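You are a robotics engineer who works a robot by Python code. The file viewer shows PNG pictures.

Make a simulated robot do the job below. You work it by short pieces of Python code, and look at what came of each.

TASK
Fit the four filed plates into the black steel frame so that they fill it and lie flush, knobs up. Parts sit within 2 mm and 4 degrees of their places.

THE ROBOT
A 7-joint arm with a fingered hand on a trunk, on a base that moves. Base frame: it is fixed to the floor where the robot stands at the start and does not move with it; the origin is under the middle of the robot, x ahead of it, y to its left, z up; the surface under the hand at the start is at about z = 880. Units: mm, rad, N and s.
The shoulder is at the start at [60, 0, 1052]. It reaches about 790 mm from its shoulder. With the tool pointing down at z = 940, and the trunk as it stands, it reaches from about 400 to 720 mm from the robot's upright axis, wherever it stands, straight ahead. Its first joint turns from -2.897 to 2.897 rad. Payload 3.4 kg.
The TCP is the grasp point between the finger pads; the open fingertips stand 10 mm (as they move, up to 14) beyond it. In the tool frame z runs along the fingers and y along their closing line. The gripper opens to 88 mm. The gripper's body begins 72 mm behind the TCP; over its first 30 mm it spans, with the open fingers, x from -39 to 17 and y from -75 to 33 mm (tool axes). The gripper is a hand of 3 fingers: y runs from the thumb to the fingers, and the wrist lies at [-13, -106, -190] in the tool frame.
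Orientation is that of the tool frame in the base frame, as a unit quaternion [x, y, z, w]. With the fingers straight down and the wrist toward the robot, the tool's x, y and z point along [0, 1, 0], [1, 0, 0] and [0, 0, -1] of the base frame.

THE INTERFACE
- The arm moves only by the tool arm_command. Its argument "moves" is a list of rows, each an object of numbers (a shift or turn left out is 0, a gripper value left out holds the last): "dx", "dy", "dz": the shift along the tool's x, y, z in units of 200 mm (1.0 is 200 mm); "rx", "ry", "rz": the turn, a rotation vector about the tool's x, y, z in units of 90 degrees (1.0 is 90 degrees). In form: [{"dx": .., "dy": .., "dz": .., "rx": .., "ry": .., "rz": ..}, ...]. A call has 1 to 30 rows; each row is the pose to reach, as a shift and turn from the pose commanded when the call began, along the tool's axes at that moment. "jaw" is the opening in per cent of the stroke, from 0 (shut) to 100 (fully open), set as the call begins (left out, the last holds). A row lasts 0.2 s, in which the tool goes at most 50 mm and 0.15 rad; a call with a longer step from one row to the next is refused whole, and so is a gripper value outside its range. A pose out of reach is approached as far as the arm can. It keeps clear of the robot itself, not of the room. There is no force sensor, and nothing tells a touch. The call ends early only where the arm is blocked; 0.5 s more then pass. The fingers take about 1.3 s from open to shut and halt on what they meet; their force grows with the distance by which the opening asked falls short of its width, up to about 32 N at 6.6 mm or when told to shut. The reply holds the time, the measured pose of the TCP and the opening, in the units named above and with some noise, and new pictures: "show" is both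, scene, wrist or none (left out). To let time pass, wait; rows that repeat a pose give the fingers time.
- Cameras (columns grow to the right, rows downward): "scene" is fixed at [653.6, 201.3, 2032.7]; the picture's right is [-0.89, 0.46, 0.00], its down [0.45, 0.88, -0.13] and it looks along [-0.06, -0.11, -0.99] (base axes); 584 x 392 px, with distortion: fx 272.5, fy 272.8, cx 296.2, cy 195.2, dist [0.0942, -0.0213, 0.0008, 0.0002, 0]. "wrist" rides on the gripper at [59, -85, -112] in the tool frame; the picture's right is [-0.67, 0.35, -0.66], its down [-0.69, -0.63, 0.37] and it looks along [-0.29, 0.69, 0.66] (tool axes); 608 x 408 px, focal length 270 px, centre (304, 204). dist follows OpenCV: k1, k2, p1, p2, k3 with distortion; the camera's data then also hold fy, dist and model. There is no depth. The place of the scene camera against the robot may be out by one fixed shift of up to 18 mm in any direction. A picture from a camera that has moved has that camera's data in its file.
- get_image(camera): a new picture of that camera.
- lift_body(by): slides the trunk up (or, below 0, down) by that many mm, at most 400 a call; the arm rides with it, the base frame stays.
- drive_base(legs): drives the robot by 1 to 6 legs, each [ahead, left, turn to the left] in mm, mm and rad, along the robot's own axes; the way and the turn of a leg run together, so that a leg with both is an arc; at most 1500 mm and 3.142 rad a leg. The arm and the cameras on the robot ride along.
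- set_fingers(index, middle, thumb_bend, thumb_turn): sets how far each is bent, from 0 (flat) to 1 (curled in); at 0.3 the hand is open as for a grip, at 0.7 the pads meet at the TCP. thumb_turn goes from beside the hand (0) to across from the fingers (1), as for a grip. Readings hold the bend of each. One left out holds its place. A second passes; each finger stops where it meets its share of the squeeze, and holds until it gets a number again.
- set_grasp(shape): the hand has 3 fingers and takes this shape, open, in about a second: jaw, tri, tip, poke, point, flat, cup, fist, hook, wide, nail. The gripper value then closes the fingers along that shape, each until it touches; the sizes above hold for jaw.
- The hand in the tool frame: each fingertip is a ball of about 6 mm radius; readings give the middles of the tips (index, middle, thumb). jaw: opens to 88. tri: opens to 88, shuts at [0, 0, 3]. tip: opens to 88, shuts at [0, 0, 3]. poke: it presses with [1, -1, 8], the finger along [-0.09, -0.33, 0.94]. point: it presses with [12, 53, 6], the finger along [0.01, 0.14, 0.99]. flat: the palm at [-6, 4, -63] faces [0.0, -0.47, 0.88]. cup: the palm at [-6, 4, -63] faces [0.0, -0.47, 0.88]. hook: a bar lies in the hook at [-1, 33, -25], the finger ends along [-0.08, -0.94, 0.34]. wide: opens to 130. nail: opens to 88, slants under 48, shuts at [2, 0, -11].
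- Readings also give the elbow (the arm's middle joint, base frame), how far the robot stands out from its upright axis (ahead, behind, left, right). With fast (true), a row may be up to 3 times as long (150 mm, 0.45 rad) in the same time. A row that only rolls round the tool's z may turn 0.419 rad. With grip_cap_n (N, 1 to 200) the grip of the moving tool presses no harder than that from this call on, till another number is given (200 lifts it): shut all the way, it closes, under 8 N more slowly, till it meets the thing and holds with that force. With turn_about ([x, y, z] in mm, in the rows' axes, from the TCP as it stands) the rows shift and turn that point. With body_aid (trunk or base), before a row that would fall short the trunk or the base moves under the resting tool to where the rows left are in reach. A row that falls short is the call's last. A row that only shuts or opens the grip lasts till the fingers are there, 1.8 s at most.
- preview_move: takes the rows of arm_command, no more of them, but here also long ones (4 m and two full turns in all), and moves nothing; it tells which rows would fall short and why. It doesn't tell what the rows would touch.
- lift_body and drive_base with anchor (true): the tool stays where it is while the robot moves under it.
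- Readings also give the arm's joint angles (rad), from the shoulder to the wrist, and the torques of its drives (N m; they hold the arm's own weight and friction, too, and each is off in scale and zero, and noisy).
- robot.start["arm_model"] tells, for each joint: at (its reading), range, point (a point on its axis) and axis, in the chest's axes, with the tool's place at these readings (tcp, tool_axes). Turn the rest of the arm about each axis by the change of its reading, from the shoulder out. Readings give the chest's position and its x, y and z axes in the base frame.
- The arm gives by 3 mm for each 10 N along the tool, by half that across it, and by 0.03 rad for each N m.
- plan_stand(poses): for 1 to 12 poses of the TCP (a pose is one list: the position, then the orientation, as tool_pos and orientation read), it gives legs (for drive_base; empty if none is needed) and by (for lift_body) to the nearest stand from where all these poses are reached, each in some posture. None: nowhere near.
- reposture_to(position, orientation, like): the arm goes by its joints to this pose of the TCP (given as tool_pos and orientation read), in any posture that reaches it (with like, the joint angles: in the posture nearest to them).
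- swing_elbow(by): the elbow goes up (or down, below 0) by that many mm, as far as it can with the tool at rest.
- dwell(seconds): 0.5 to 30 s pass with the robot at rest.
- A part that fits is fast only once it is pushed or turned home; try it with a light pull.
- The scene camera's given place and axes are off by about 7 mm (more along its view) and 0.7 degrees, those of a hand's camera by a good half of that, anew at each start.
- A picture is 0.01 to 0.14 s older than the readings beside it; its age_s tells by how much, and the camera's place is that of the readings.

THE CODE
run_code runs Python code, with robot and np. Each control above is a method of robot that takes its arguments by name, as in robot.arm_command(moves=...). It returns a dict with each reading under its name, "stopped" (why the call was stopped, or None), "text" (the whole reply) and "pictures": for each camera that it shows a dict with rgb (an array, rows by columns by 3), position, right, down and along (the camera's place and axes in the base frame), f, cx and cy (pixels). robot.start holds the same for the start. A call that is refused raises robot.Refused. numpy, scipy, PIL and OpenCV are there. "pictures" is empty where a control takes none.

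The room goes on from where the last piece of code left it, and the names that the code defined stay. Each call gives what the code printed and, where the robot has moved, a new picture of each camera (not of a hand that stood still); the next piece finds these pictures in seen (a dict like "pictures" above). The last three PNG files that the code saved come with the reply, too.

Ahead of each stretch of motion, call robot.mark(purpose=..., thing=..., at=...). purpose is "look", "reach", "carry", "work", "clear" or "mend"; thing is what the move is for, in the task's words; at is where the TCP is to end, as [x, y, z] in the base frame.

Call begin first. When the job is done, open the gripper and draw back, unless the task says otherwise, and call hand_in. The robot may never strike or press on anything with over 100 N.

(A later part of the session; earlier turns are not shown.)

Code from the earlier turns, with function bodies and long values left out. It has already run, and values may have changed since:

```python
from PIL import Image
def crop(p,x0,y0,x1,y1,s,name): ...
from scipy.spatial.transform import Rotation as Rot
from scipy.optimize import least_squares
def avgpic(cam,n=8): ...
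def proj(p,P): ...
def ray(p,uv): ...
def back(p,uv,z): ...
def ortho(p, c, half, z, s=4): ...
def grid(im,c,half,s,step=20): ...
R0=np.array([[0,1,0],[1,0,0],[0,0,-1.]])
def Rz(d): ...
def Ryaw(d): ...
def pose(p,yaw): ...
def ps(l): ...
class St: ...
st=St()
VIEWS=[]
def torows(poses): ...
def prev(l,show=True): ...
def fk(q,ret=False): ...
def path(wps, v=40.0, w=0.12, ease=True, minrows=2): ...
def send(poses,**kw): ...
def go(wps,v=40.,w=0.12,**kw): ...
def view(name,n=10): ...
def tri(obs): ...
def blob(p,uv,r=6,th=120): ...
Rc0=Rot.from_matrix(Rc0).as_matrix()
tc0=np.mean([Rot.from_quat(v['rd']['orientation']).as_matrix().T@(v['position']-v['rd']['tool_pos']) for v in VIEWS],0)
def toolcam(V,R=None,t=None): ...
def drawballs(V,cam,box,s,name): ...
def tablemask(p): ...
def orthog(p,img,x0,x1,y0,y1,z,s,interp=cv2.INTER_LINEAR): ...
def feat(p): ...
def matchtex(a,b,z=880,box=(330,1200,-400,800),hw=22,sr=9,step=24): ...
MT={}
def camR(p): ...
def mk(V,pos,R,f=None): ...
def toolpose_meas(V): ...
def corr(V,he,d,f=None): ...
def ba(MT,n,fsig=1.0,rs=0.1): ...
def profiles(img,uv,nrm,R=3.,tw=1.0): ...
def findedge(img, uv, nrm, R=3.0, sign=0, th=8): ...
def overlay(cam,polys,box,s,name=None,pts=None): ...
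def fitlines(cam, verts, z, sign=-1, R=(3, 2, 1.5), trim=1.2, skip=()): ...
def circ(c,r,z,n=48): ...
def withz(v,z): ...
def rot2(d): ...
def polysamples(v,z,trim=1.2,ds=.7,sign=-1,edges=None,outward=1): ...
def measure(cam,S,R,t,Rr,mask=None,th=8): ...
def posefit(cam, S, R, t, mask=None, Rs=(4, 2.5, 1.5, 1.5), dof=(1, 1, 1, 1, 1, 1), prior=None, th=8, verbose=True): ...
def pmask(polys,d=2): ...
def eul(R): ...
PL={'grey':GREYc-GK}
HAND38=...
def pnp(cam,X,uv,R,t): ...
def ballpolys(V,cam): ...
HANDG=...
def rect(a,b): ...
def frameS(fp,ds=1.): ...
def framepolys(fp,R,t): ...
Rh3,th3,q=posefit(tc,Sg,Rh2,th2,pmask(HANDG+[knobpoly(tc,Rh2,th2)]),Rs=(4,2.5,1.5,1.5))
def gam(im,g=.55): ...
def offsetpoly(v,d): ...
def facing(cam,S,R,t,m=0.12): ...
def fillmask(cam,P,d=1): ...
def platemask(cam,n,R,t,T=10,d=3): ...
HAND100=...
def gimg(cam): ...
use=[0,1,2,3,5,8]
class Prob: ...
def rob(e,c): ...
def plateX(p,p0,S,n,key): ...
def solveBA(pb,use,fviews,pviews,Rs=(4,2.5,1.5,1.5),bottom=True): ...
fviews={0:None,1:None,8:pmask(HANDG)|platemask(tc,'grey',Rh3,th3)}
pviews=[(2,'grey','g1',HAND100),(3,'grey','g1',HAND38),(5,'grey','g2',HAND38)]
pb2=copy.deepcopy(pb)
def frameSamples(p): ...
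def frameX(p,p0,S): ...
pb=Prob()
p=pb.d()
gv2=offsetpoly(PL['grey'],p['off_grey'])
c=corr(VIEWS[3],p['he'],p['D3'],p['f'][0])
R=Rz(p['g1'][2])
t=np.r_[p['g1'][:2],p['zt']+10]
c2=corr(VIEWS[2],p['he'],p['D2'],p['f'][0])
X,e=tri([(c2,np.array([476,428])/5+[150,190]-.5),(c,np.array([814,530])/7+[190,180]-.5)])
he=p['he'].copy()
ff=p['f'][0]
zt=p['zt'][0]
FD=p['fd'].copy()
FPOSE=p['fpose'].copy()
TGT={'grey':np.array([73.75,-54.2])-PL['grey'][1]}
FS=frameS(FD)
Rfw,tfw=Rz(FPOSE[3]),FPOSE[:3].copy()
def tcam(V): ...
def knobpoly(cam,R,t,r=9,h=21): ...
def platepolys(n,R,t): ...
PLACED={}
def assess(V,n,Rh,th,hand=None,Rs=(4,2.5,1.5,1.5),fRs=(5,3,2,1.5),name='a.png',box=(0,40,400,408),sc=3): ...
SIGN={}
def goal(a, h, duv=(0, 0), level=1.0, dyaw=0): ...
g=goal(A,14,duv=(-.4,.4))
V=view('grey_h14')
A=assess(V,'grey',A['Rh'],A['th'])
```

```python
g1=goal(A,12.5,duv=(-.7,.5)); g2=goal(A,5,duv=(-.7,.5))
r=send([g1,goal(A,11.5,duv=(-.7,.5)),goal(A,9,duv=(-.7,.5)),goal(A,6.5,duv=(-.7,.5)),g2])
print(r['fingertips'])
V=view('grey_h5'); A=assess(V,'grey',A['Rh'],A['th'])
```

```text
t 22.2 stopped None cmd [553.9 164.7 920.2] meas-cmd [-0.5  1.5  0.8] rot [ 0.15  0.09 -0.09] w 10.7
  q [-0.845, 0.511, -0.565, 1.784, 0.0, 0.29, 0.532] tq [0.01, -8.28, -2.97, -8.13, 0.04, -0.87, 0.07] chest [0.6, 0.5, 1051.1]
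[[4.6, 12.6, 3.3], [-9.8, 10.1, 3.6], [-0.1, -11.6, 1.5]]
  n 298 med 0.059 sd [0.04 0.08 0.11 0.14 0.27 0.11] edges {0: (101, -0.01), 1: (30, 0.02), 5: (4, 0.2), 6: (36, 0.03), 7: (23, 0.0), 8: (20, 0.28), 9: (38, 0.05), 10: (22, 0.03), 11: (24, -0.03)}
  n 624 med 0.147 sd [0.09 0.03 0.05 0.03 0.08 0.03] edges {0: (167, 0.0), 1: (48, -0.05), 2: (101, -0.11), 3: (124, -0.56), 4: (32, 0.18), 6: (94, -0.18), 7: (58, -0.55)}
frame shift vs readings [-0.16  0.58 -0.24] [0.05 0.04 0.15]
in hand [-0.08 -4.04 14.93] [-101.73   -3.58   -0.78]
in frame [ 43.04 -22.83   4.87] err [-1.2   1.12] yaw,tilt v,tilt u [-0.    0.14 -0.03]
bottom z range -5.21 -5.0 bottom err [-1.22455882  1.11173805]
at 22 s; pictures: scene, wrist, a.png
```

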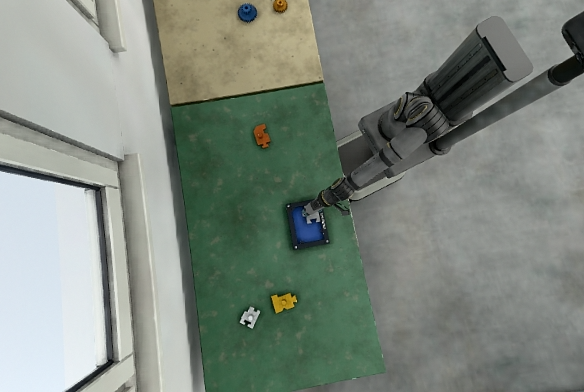

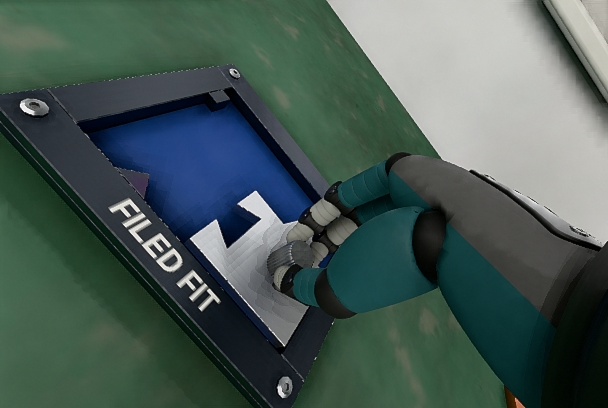

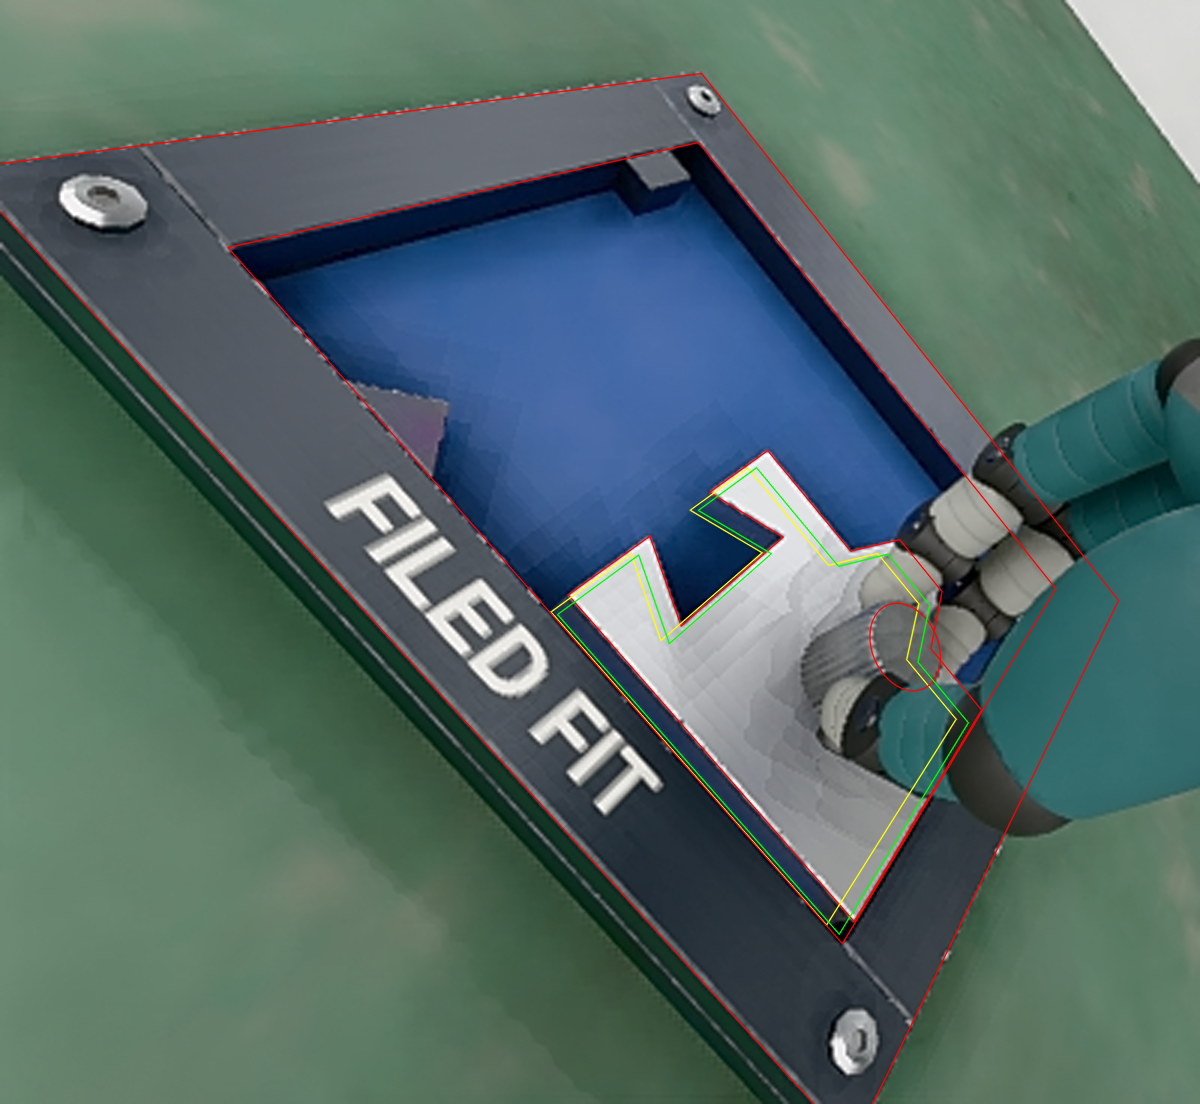

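```python
r=send([goal(A,3,duv=(-.2,.2)),goal(A,1,duv=(.2,-.2)),goal(A,-.4,duv=(.2,-.2))])
V=view('grey_h0'); A=assess(V,'grey',A['Rh'],A['th'],box=(150,170,350,370),sc=6)
```

```text
t 23.4 stopped None cmd [552.3 163.8 914.9] meas-cmd [-1.   0.5  1.8] rot [ 0.3   0.08 -0.09] w 10.7
  q [-0.843, 0.515, -0.564, 1.798, 0.0, 0.272, 0.532] tq [0.23, -7.69, -2.98, -7.32, -0.04, -0.6, 0.06] chest [0.3, 0.5, 1051.1]
  n 293 med 0.067 sd [0.05 0.09 0.11 0.15 0.28 0.11] edges {0: (98, -0.01), 1: (29, 0.0), 5: (4, 0.1), 6: (36, 0.01), 7: (21, 0.04), 8: (19, 0.3), 9: (40, 0.04), 10: (22, -0.01), 11: (24, -0.04)}
  n 628 med 0.164 sd [0.08 0.03 0.05 0.03 0.08 0.03] edges {0: (167, 0.01), 1: (43, -0.06), 2: (99, -0.16), 3: (118, -0.44), 4: (39, 0.28), 6: (101, -0.18), 7: (61, -0.36)}
frame shift vs readings [-0.09  0.26  0.29] [ 0.08 -0.05  0.03]
in hand [-0.02 -4.14 14.62] [-101.69   -3.69   -0.68]
in frame [ 44.85 -24.19   0.81] err [ 0.61 -0.24] yaw,tilt v,tilt u [ 0.02 -0.02  0.08]
bottom z range -9.25 -9.14 bottom err [ 0.61068198 -0.22637766]
at 23 s; pictures: scene, wrist, a.png
```

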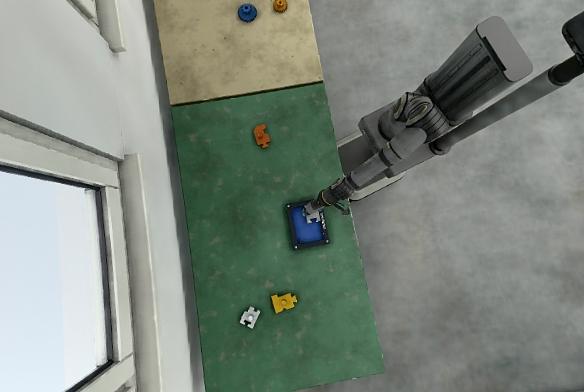

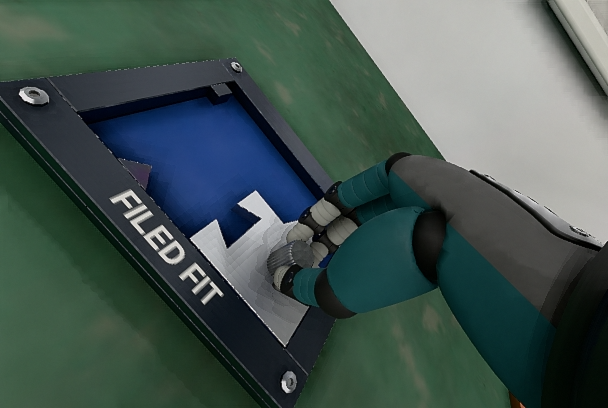

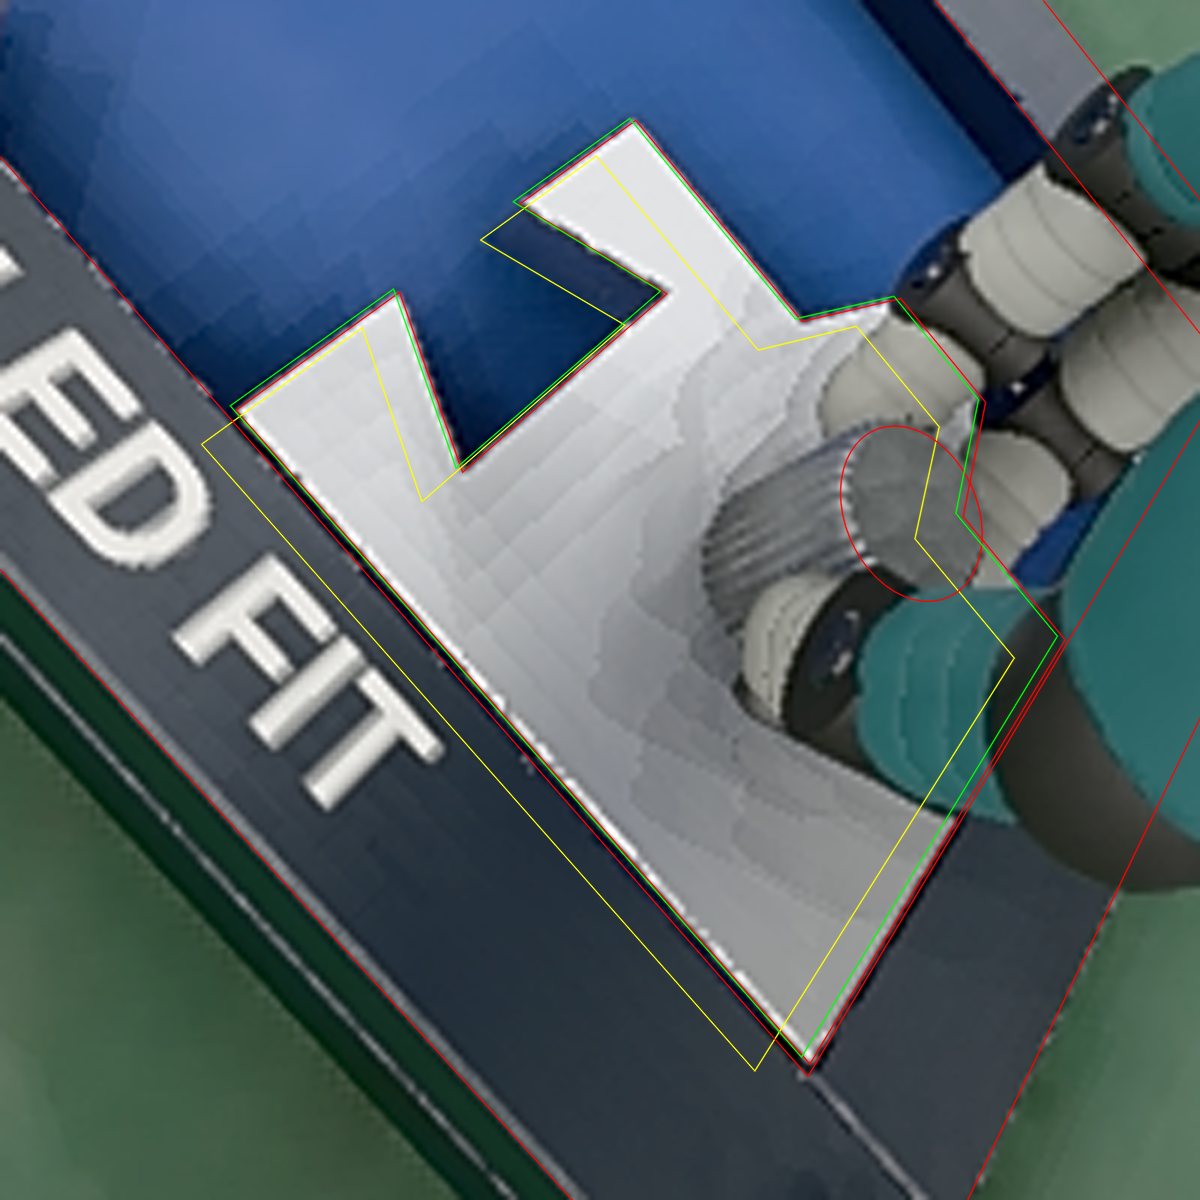

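```python
robot.mark(purpose='clear',thing='grey plate',at=[555,150,968])
r=send([(st.P,st.R)],jaw=34)
P0=st.P.copy()
r=send([(P0+[0,0,7],st.R),(P0+[0,0,22],st.R),(P0+[1,-3,40],Ryaw(-4)),(P0+[2,-9,50],Ryaw(-3)),(P0+[3,-14,53],Ryaw(-2))],jaw=100)
V=view('grey_done')
def assess_placed(V,names,hand,init=None,box=(0,20,400,408),sc=3,name='a.png',extra=None):
    tc=gimg(tcam(V)); P,Rt=toolpose_meas(V); Rf0,tf0=Rt.T@Rfw,Rt.T@(tfw-P)
    hm=pmask(hand)
    if extra is not None: hm=hm|extra
    m=hm.copy(); ps_={k:PLACED.get(k,(np.eye(3),np.r_[TGT[k],0.5])) for k in names}
    for k,(Rk,tk) in ps_.items(): m=m|platemask(tc,k,Rf0@Rk,Rf0@tk+tf0,T=0,d=3)
    Rf,tf,_=posefit(tc,FS,Rf0,tf0,m,Rs=(5,3,2,1.5),prior=[3,3,3,.15,.15,.3],th=6)
    cf=mk(V,Rf.T@(tc['position']-tf),Rf.T@camR(tc),ff); cg=gimg(cf)
    for k,(Rk,tk) in ps_.items(): hm=hm|pmask([knobpoly(cf,Rk,tk)])
    out={};pl=[]
    for k,(Rk,tk) in ps_.items():
        R,t,_=posefit(cg,polysamples(PL[k],0),Rk,tk,hm,Rs=(2.5,2,1.5,1.2)); print(k,'6dof',(t-np.r_[TGT[k],0]).round(2),eul(R))
        R,t,_=posefit(cg,polysamples(PL[k],0),Rz(eul(R)[0]),np.r_[t[:2],.5],hm,Rs=(2,1.5,1.2),dof=(1,1,0,0,0,1),verbose=False); print(k,'flat',(t-np.r_[TGT[k],0]).round(2),eul(R))
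        out[k]=(R,t); pl+=platepolys(k,R,t)[:1]
    c=dict(cf); c['rgb']=gam(c['rgb'],.7)
    overlay(c,pl+[(withz(rect(*FD[:2]),0),(255,0,0)),(withz(rect(*FD[2:4]),0),(255,0,0))],box,sc,name)
    return out,cf
o,cf=assess_placed(V,['grey'],HAND100); PLACED.update(o)
```

```text
t 24.8 stopped None cmd [552.3 163.8 914.9] meas-cmd [-1.5  0.3  1.3] rot [ 0.3   0.08 -0.09] w 28.3
  q [-0.843, 0.513, -0.565, 1.799, 0.0, 0.271, 0.534] tq [-0.27, -7.41, -2.63, -6.49, -0.02, -0.4, 0.07] chest [0.3, 0.5, 1051.1]
t 26.4 stopped None cmd [555.3 149.8 967.9] meas-cmd [-0.4 -0.5 -0.2] rot [-0.32  0.01  0.06] w 87.9
  q [-0.813, 0.422, -0.564, 1.717, -0.037, 0.456, 0.421] tq [-0.19, -7.2, -2.21, -6.86, -0.04, -0.4, 0.03] chest [0.3, 0.4, 1051.1]
  n 787 med 0.124 sd [0.06 0.04 0.08 0.05 0.06 0.03] edges {0: (165, 0.02), 1: (79, -0.08), 2: (164, -0.07), 3: (118, -0.47), 4: (34, 0.15), 5: (31, 0.06), 6: (127, -0.16), 7: (69, -0.15)}
  n 410 med 0.063 sd [0.04 0.08 0.16 0.16 0.23 0.09] edges {0: (101, -0.0), 1: (69, 0.01), 2: (23, -0.05), 3: (19, 0.0), 4: (19, 0.05), 5: (19, 0.05), 6: (35, -0.02), 7: (24, -0.0), 8: (20, 0.06), 9: (37, 0.01), 10: (21, -0.08), 11: (23, -0.05)}
grey 6dof [ 0.49 -0.23  0.99] [-0.04 -0.2   0.05]
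grey flat [ 0.53 -0.05  0.5 ] [-0.01  0.    0.  ]
at 26 s; pictures: scene, wrist, a.png
```

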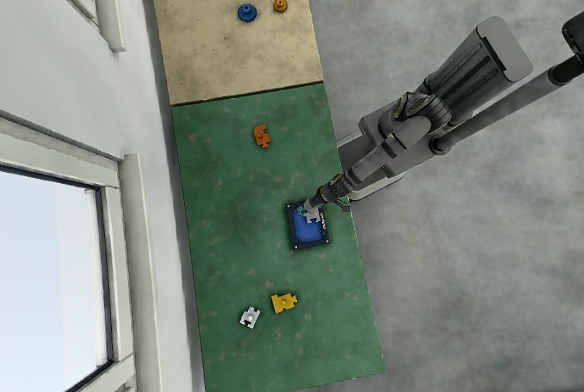

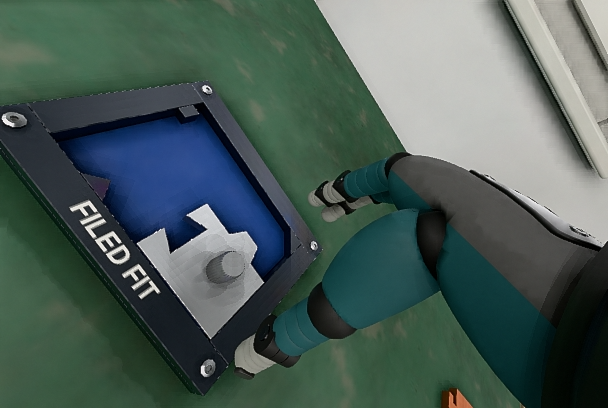

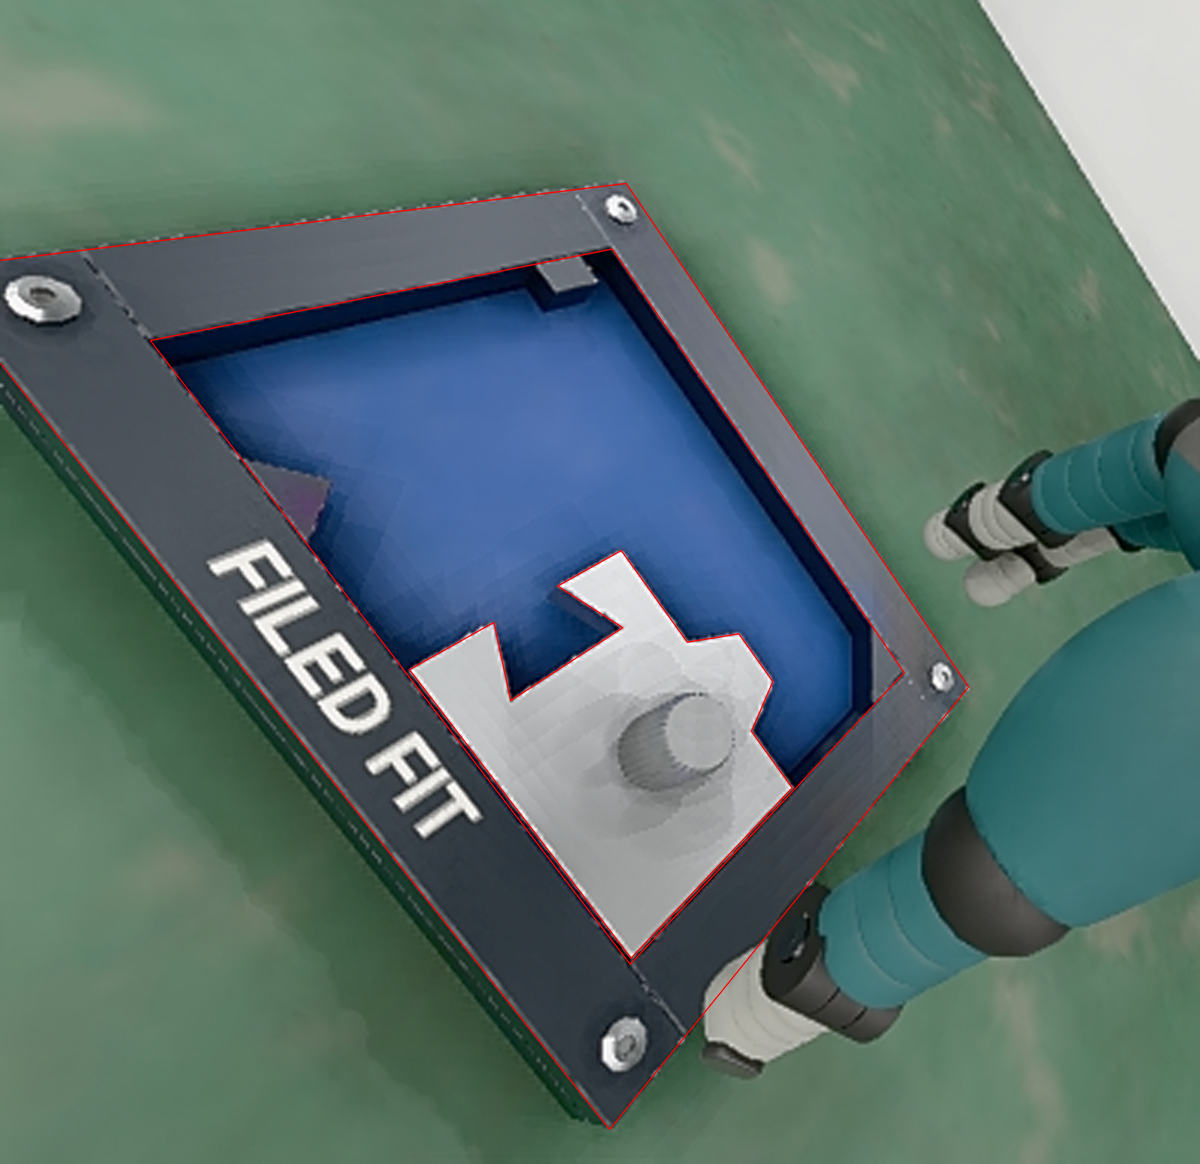

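```python
p=pb.d(); cA=corr(VIEWS[0],he,p['D0'],ff)
KN={}
for n,uv in dict(orange=(704/2,686/2),yellow=(319/2,62/2),white=(418/2,50/2)).items():
    KN[n]=back(cA,np.array(uv)-.5,zt+31); print(n,KN[n])
# rough orange outline from the scene picture, about its knob
ov=np.array([(580,-193),(576,-227),(588,-233),(586,-248),(572,-253),(569,-271),(606,-277),(626,-262),(636,-198),(624,-181),(598,-175)],float)-[609,-230]
def camat(P,yaw):
    tc=tcam(VIEWS[0]); R=Ryaw(yaw); return mk(VIEWS[2],np.array(P)+R@tc['position'],R@camR(tc),ff)
ims=[]
for dx,dy,z,yw in [(3,0,965,0),(3,0,990,0),(3,-10,975,0),(3,0,975,-15)]:
    c=camat([KN['orange'][0]+dx,KN['orange'][1]+dy,z],yw)
    ims.append(overlay(c,[(withz(ov+KN['orange'][:2],zt+10),(255,0,0))],(100,170,380,400),2))
Image.fromarray(np.vstack([np.hstack(ims[:2]),np.hstack(ims[2:])])).save('a.png')
```

```text
orange [ 587.273998   -211.76716573  912.94900085]
yellow [809.14151785 432.87629532 912.94900085]
white [942.82145458 419.44362494 912.94900085]
at 26 s; pictures: a.png
```

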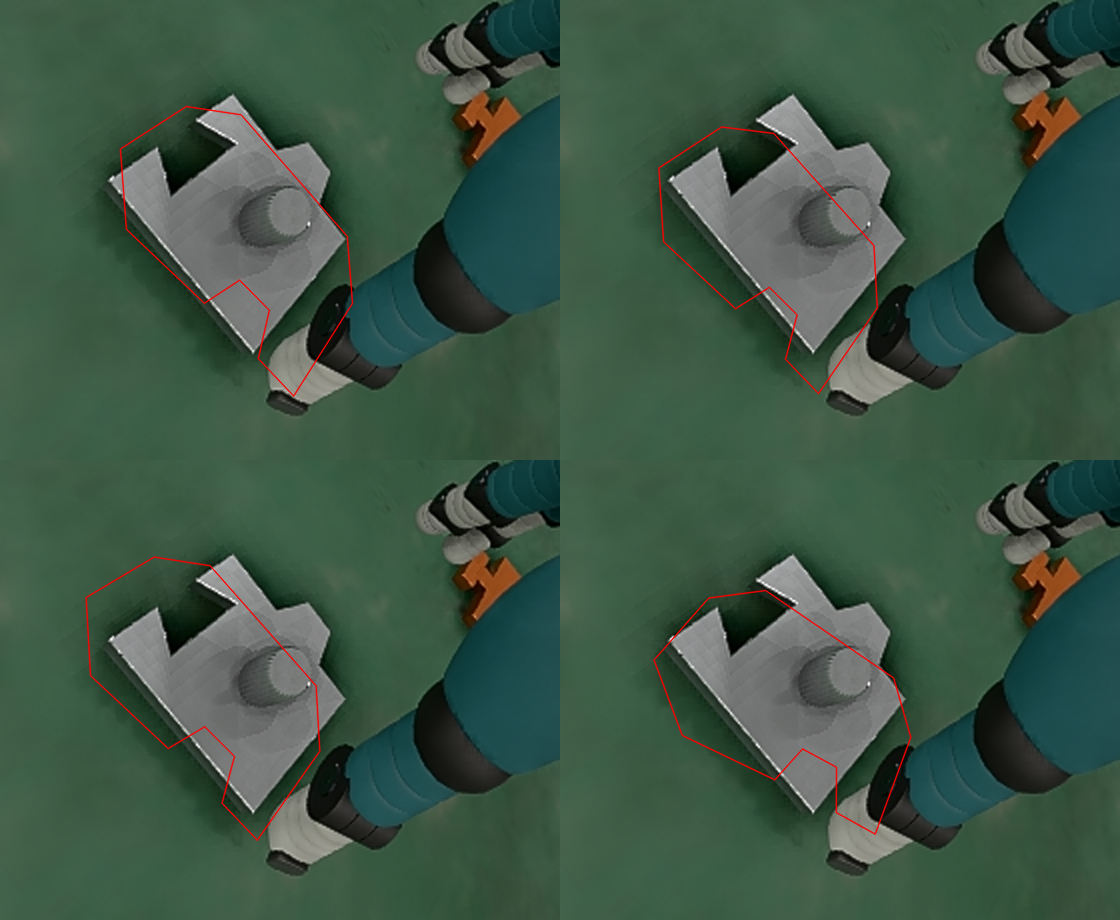

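```python
robot.mark(purpose='reach',thing='orange plate',at=[598,-222,906])
r=go([((565,90,985),Ryaw(-1)),((597,-226,985),Ryaw(0))],v=42)
V=view('orange_above'); crop(V,130,200,310,390,6,'a.png')
cam=corr(V,he,np.zeros(6),ff)
c=(597,-222); Image.fromarray(grid(ortho(cam,c,65,zt+10,7),c,65,7,10)).save('b.png')
```

```text
t 30.0 stopped None cmd [ 597. -226.  985.] meas-cmd [-1.9  1.2  0.3] rot [-0.08  0.08  0.16] w 87.9
  q [0.401, 0.658, -0.162, 1.23, 0.59, 0.757, -0.838] tq [-0.94, -9.75, -0.71, -6.8, 0.15, -0.34, 0.12] chest [-0.6, 1.5, 1051.0]
at 30 s; pictures: scene, wrist, a.png, b.png
```

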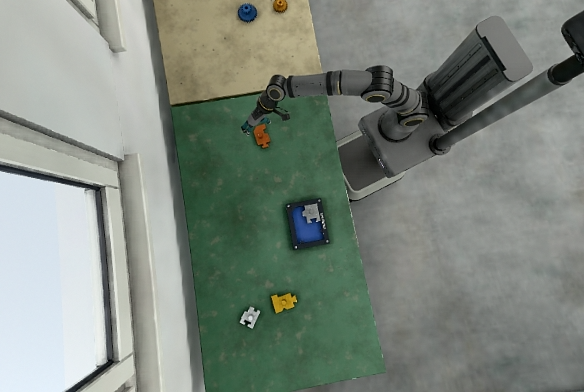

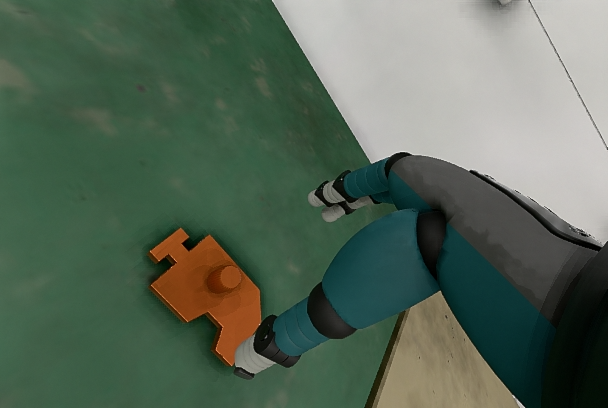

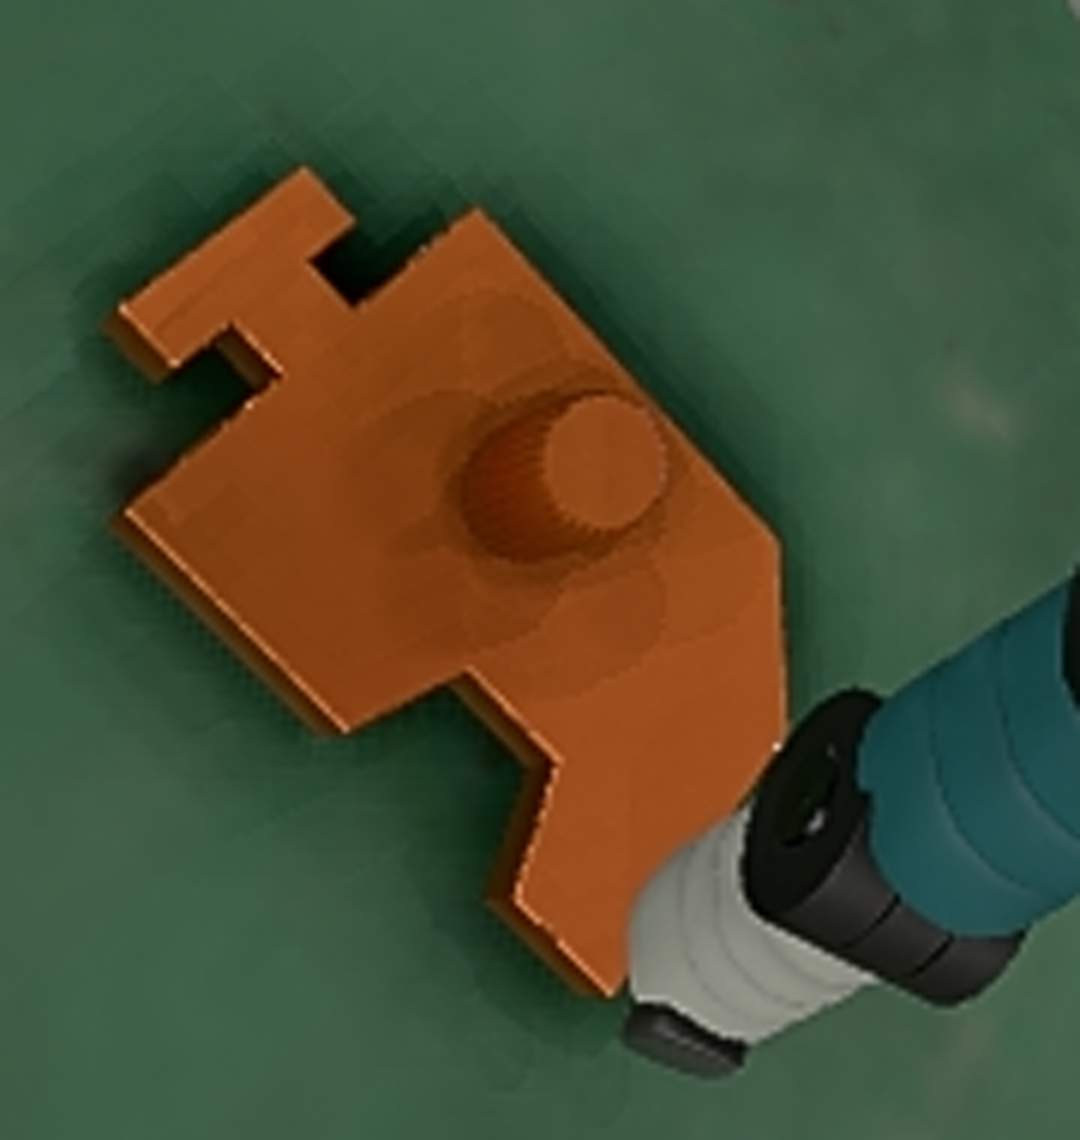

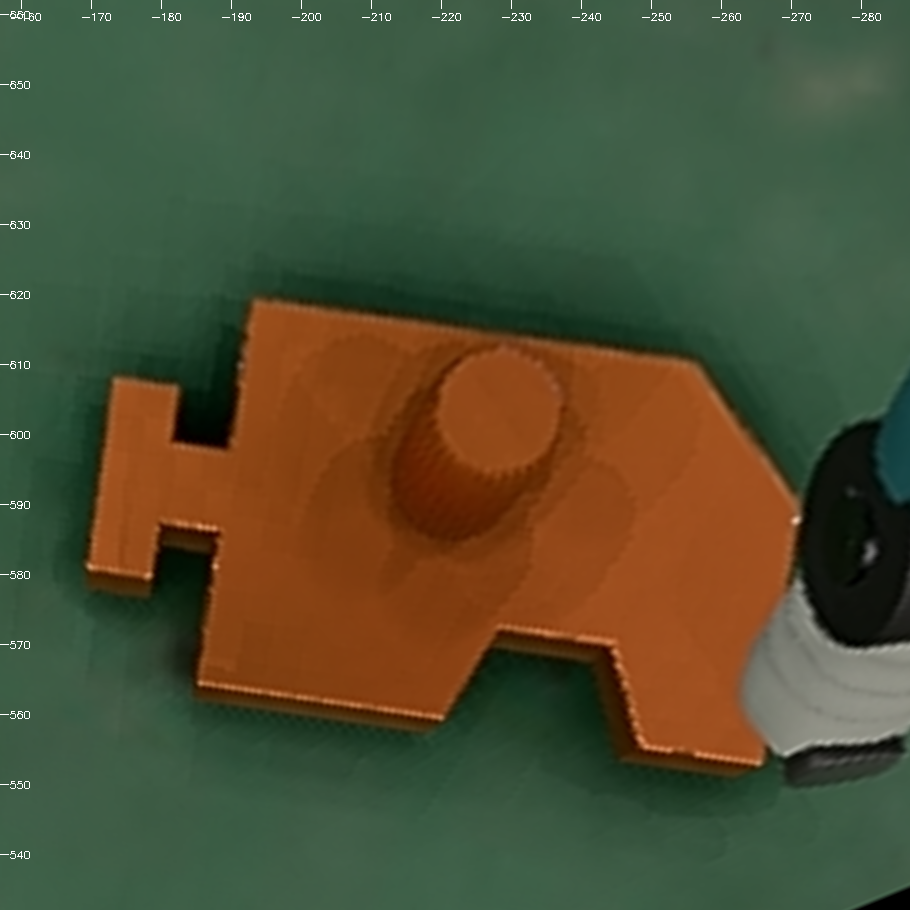

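```python
def red(cam):
    c=dict(cam); c['rgb']=np.repeat(cam['rgb'][...,:1],3,2).copy(); return c
iO=len(VIEWS)-1
for i in (0,1,2,3): MT[i,iO]=matchtex(VIEWS[i],VIEWS[iO],z=882)
def refine_cam(i,refs,zt_=None):
    p=pb.d(); cr={j:corr(VIEWS[j],he,p['D%d'%j],ff) for j in refs}
    def res(d):
        c=corr(VIEWS[i],he,d,ff); r=[d/np.array([.9]*3+[.12]*3)]
        for j in refs:
            m=MT[j,i]
            if m: r.append(rob((back(cr[j],np.array([q[0] for q in m]),zt)-back(c,np.array([q[1] for q in m]),zt))[:,:2].ravel(),.3)/.3)
        return np.concatenate(r)
    s=least_squares(res,np.zeros(6)); print('D',s.x.round(2),[len(MT[j,i]) for j in refs],np.sqrt(np.diag(np.linalg.inv(s.jac.T@s.jac))).round(2)); return s.x
DO=refine_cam(iO,(0,1,2,3)); cam=corr(V,he,DO,ff)
px=np.array([(125,513),(346,732),(468,669),(558,762),(516,897),(611,996),(788,738),(780,540),(478,206),(357,306),(310,260),(356,220),(304,166),(119,310),(173,368),(231,324),(281,376)])/6+[130,200]-.5
ovw,info=fitlines(gimg(red(cam)),back(cam,px,zt+10)[:,:2],zt+10,R=(2,1.5,1.5),skip=(5,)); print(info)
def mainangle(v):
    d=np.roll(v,-1,0)-v;L=np.linalg.norm(d,axis=1);a=np.degrees(np.arctan2(d[:,1],d[:,0]));e=(a-a[0]+45)%90-45;k=np.abs(e)<4
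    return a[0]+np.average(e[k],weights=L[k]**3)
ang=mainangle(ovw); kO=back(cam,np.array([605,460])/6+[130,200]-.5,zt+31)
print(ang,kO); print(((ovw-kO[:2])@rot2(ang)).round(2))
overlay(cam,[(withz(ovw,zt+10),(0,0,255)),(circ(kO,8,zt+31),(0,0,255)),(circ(kO,8.7,zt+10),(0,0,255))],(135,215,280,380),7,'a.png');
```

```text
D [-0.05  0.4  -0.65  0.09  0.02  0.06] [8, 13, 60, 59] [0.1  0.14 0.22 0.03 0.03 0.02]
[(56, 0.01), (21, 0.02), (23, 0.02), (21, 0.06), (26, 0.02), (0, 0), (38, 0.13), (101, 0.03), (27, 0.11), (10, 0.01), (10, 0.01), (13, 0.03), (42, 0.04), (12, 0.02), (10, 0.03), (10, 0.01), (31, 0.1)]
-98.26194244057822 [ 593.37887415 -220.87267155  912.94900085]
[[-31.82 -34.42]
 [  3.74 -34.34]
 [  9.75 -20.38]
 [ 25.8  -20.43]
 [ 31.93 -34.24]
 [ 49.41 -34.26]
 [ 49.96   3.11]
 [ 31.63  21.46]
 [-31.88  21.33]
 [-31.96  -0.54]
 [-40.11  -0.55]
 [-40.2    7.35]
 [-49.83   7.46]
 [-49.51 -20.34]
 [-40.15 -20.49]
 [-40.15 -12.47]
 [-31.84 -12.5 ]]
at 30 s; pictures: a.png
```

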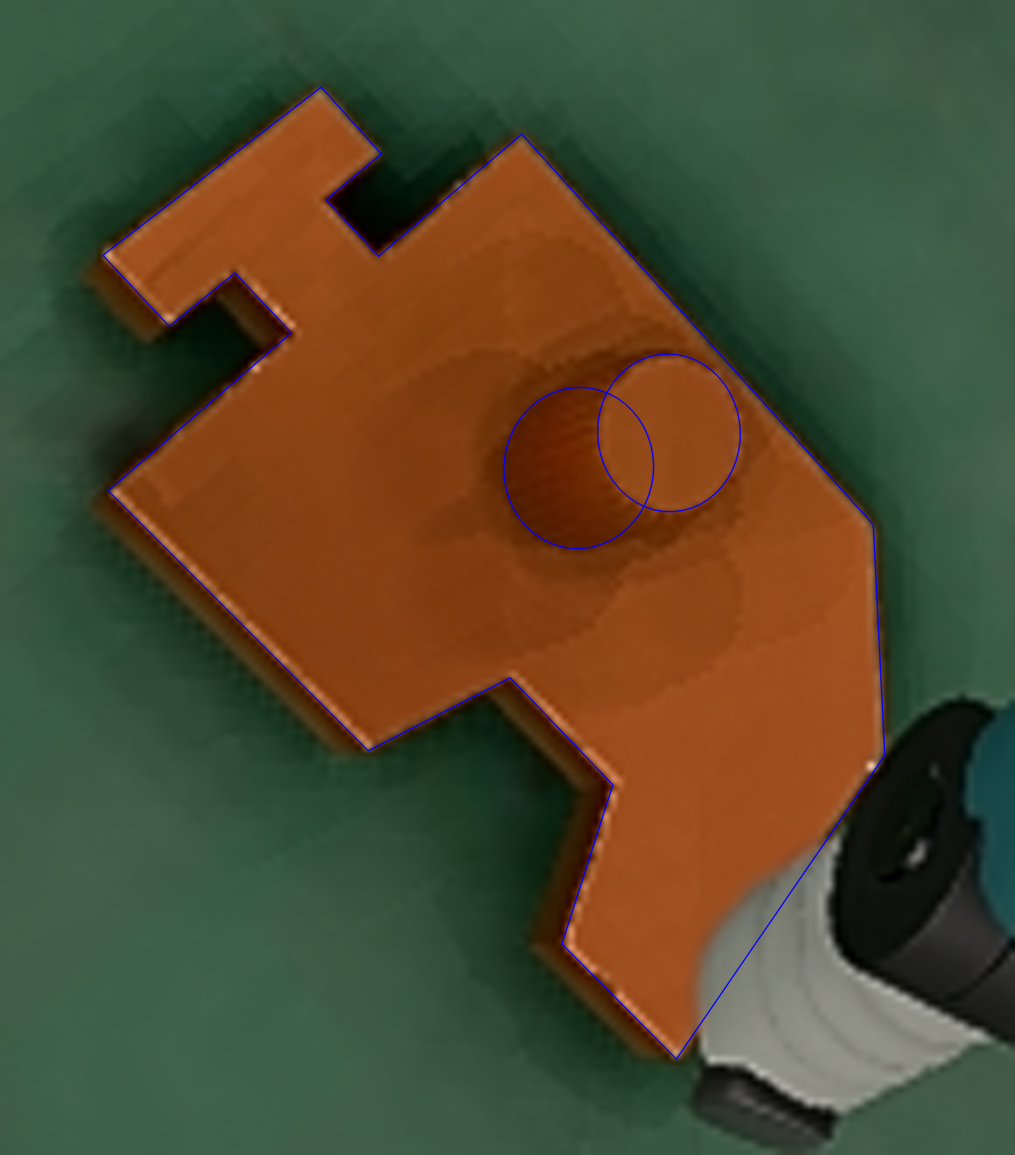

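```python
PL['orange']=np.array([[-31.88,-34.33],[3.74,-34.33],[9.75,-20.4],[25.8,-20.4],[31.93,-34.33],[49.7,-34.33],[49.7,3.37],[31.66,21.4],[-31.88,21.4],[-31.88,-.55],[-40.16,-.55],[-40.16,7.4],[-49.67,7.4],[-49.67,-20.42],[-40.16,-20.42],[-40.16,-12.48],[-31.88,-12.48]])
def centroid(v):
    w=np.roll(v,-1,0);c=v[:,0]*w[:,1]-w[:,0]*v[:,1];return ((v+w)*c[:,None]).sum(0)/(3*c.sum()),c.sum()/2
print(centroid(PL['grey']),centroid(PL['orange']))
KT=np.array([0.0,-3.6,14.6])
def grasp_goal(V,Rw,tw,cam,yaw,dz=0):
    # tool pose (commanded) that brings the knob's base tw to KT
    R=Ryaw(yaw); return tw-R@(KT+[0,0,dz]),R
Ro,to=Rz(ang),np.r_[kO[:2],zt+10]
g=grasp_goal(V,Ro,to,cam,0,1.5); g=(g[0]+[.6,-.6,-.6],g[1]); print(g[0])
r=go([(g[0]+[0,0,28],g[1]),g],v=18,jaw=38)
V=view('orange_low')
def inhand(V,n,Rh,th,hand,Rs=(6,4,2.5,1.5,1.5),box=(160,170,370,400),sc=5,prior=None):
    tc=tcam(V); c=gimg(red(tc) if n in('orange','yellow') else tc)
    Rh,th,q=posefit(c,polysamples(PL[n],0),Rh,th,pmask(hand+[knobpoly(tc,Rh,th)]),Rs=Rs,prior=prior)
    print('in hand',th.round(2),eul(R0@Rh),V['rd']['fingertips'])
    overlay(tc,[(a,(0,0,255) if n=='orange' else b) for a,b in platepolys(n,Rh,th)],box,sc,'a.png'); return Rh,th
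P,Rt=toolpose_meas(V)
Rh,th=inhand(V,'orange',Rt.T@Ro,Rt.T@(to-P),HAND38)
```

```text
(array([-4.09717128, -0.77237453]), np.float64(3871.731474383786)) (array([ 2.81047978, -5.77450769]), np.float64(4439.0398000000005))
[ 597.57887415 -221.47267155  907.44900085]
t 31.8 stopped None cmd [ 597.6 -221.5  907.4] meas-cmd [-1.5  0.7  1.3] rot [-0.08  0.24  0.16] w 33.0
  q [0.442, 0.745, -0.082, 1.332, 0.658, 0.576, -0.962] tq [-0.18, -9.37, 0.19, -6.66, 0.2, -0.27, 0.04] chest [-0.6, 1.5, 1051.0]
  n 308 med 0.082 sd [0.06 0.08 0.12 0.13 0.18 0.09] edges {0: (48, -0.0), 1: (8, 0.16), 3: (16, -0.01), 4: (22, 0.01), 5: (32, 0.04), 7: (44, 0.01), 8: (26, 0.44), 9: (9, 0.03), 10: (8, 0.14), 11: (11, 0.1), 12: (34, -0.11), 13: (10, 0.06), 14: (6, 0.55), 15: (8, 0.03), 16: (26, 0.11)}
in hand [-0.43 -2.87 16.44] [-9.821e+01  5.700e-01  2.000e-02] [[4.0, 22.9, 3.1], [-9.6, 22.9, 2.4], [-0.2, -23.0, 3.4]]
at 32 s; pictures: scene, wrist, a.png
```

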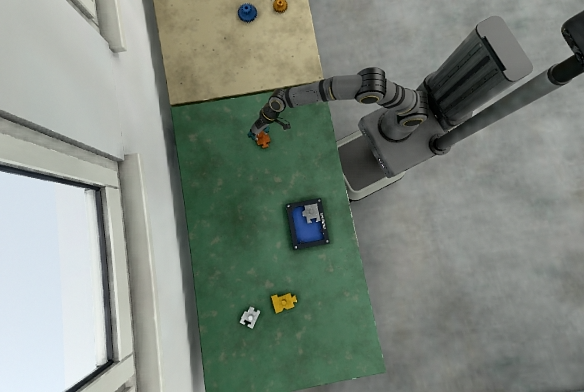

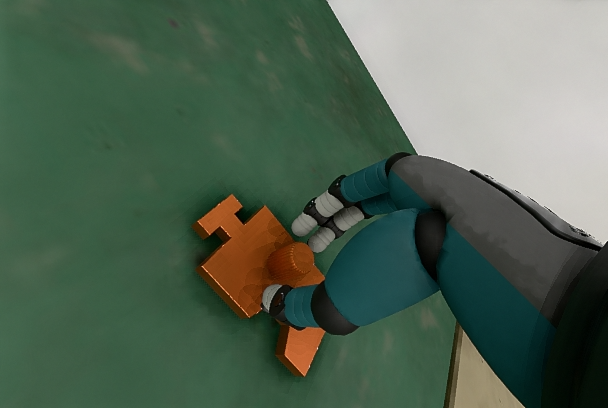

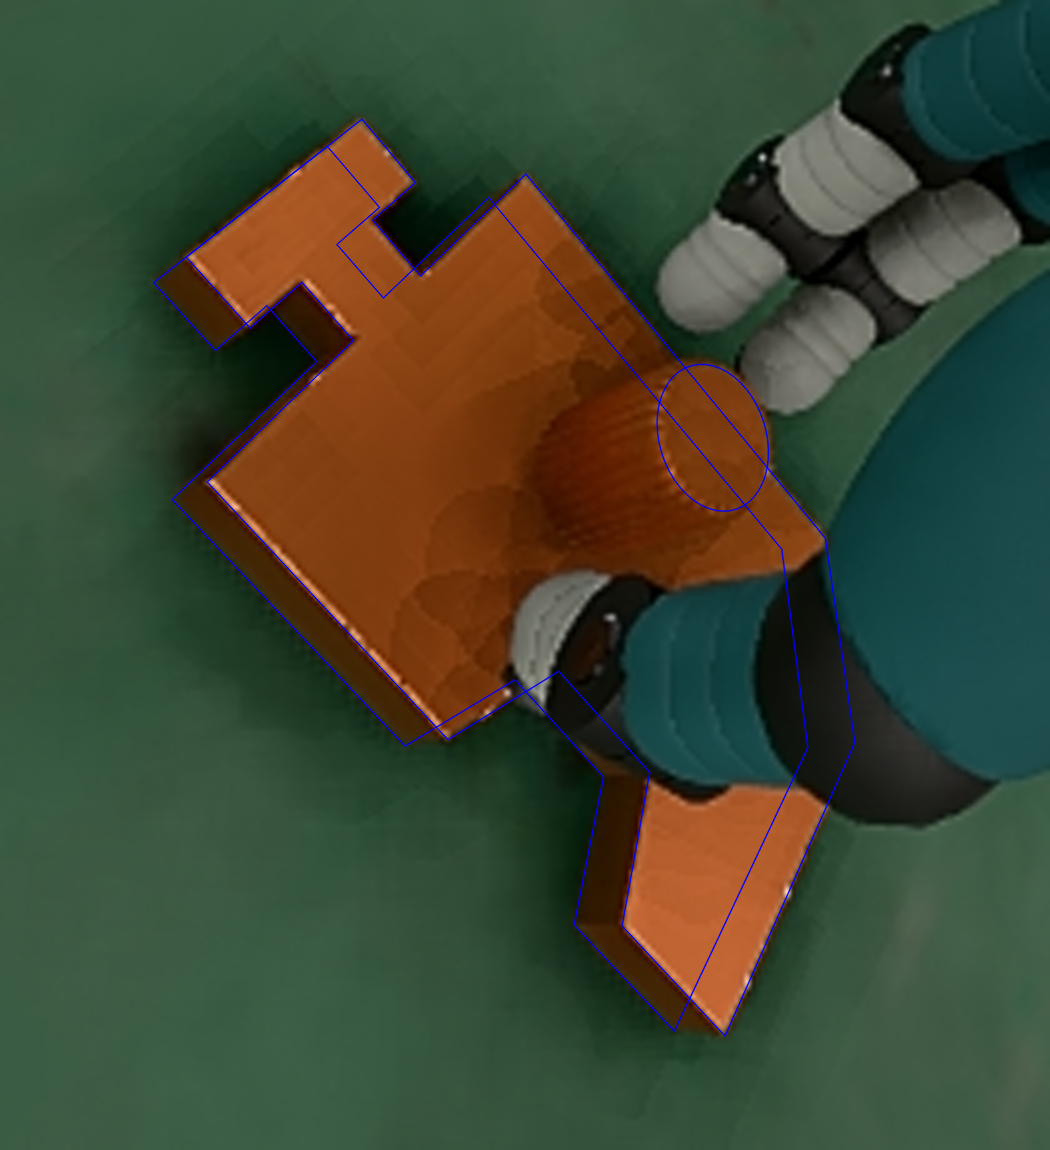

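```python
r=go([(st.P+st.R@(th-KT+[-.1,0,0]),st.R)],v=5)
r=send([(st.P,st.R)],jaw=0,grip_cap_n=7)
V=view('orange_grip'); Rh,th=inhand(V,'orange',Rh,KT.copy(),HANDG)
```

```text
t 32.8 stopped None cmd [ 598.3 -222.   905.6] meas-cmd [1.5 1.3 2.4] rot [-0.08  0.24  0.16] w 33.0
  q [0.442, 0.756, -0.082, 1.321, 0.658, 0.576, -0.96] tq [-0.63, -9.5, -0.58, -7.2, 0.11, -0.13, 0.1] chest [-0.6, 1.5, 1051.0]
t 34.2 stopped None cmd [ 598.3 -222.   905.6] meas-cmd [1.6 1.2 2.3] rot [-0.08  0.24  0.16] w 10.0
  q [0.442, 0.756, -0.082, 1.321, 0.658, 0.576, -0.96] tq [-0.05, -9.68, -0.03, -6.7, 0.15, -0.18, 0.05] chest [-0.6, 1.5, 1051.0]
  n 338 med 0.065 sd [0.05 0.07 0.1  0.14 0.15 0.08] edges {0: (47, -0.01), 1: (17, 0.18), 2: (20, -0.01), 3: (19, 0.05), 4: (22, 0.01), 5: (51, -0.0), 7: (25, 0.04), 8: (24, 0.47), 9: (9, 0.01), 10: (8, 0.08), 11: (10, 0.09), 12: (34, -0.09), 13: (11, 0.09), 14: (8, 0.37), 15: (9, 0.04), 16: (24, 0.46)}
in hand [ 0.18 -4.74 14.86] [-9.832e+01  4.000e-01  3.000e-02] [[5.4, 12.5, 3.4], [-9.0, 11.6, 3.3], [-0.2, -12.8, 3.1]]
at 34 s; pictures: scene, wrist, a.png
```

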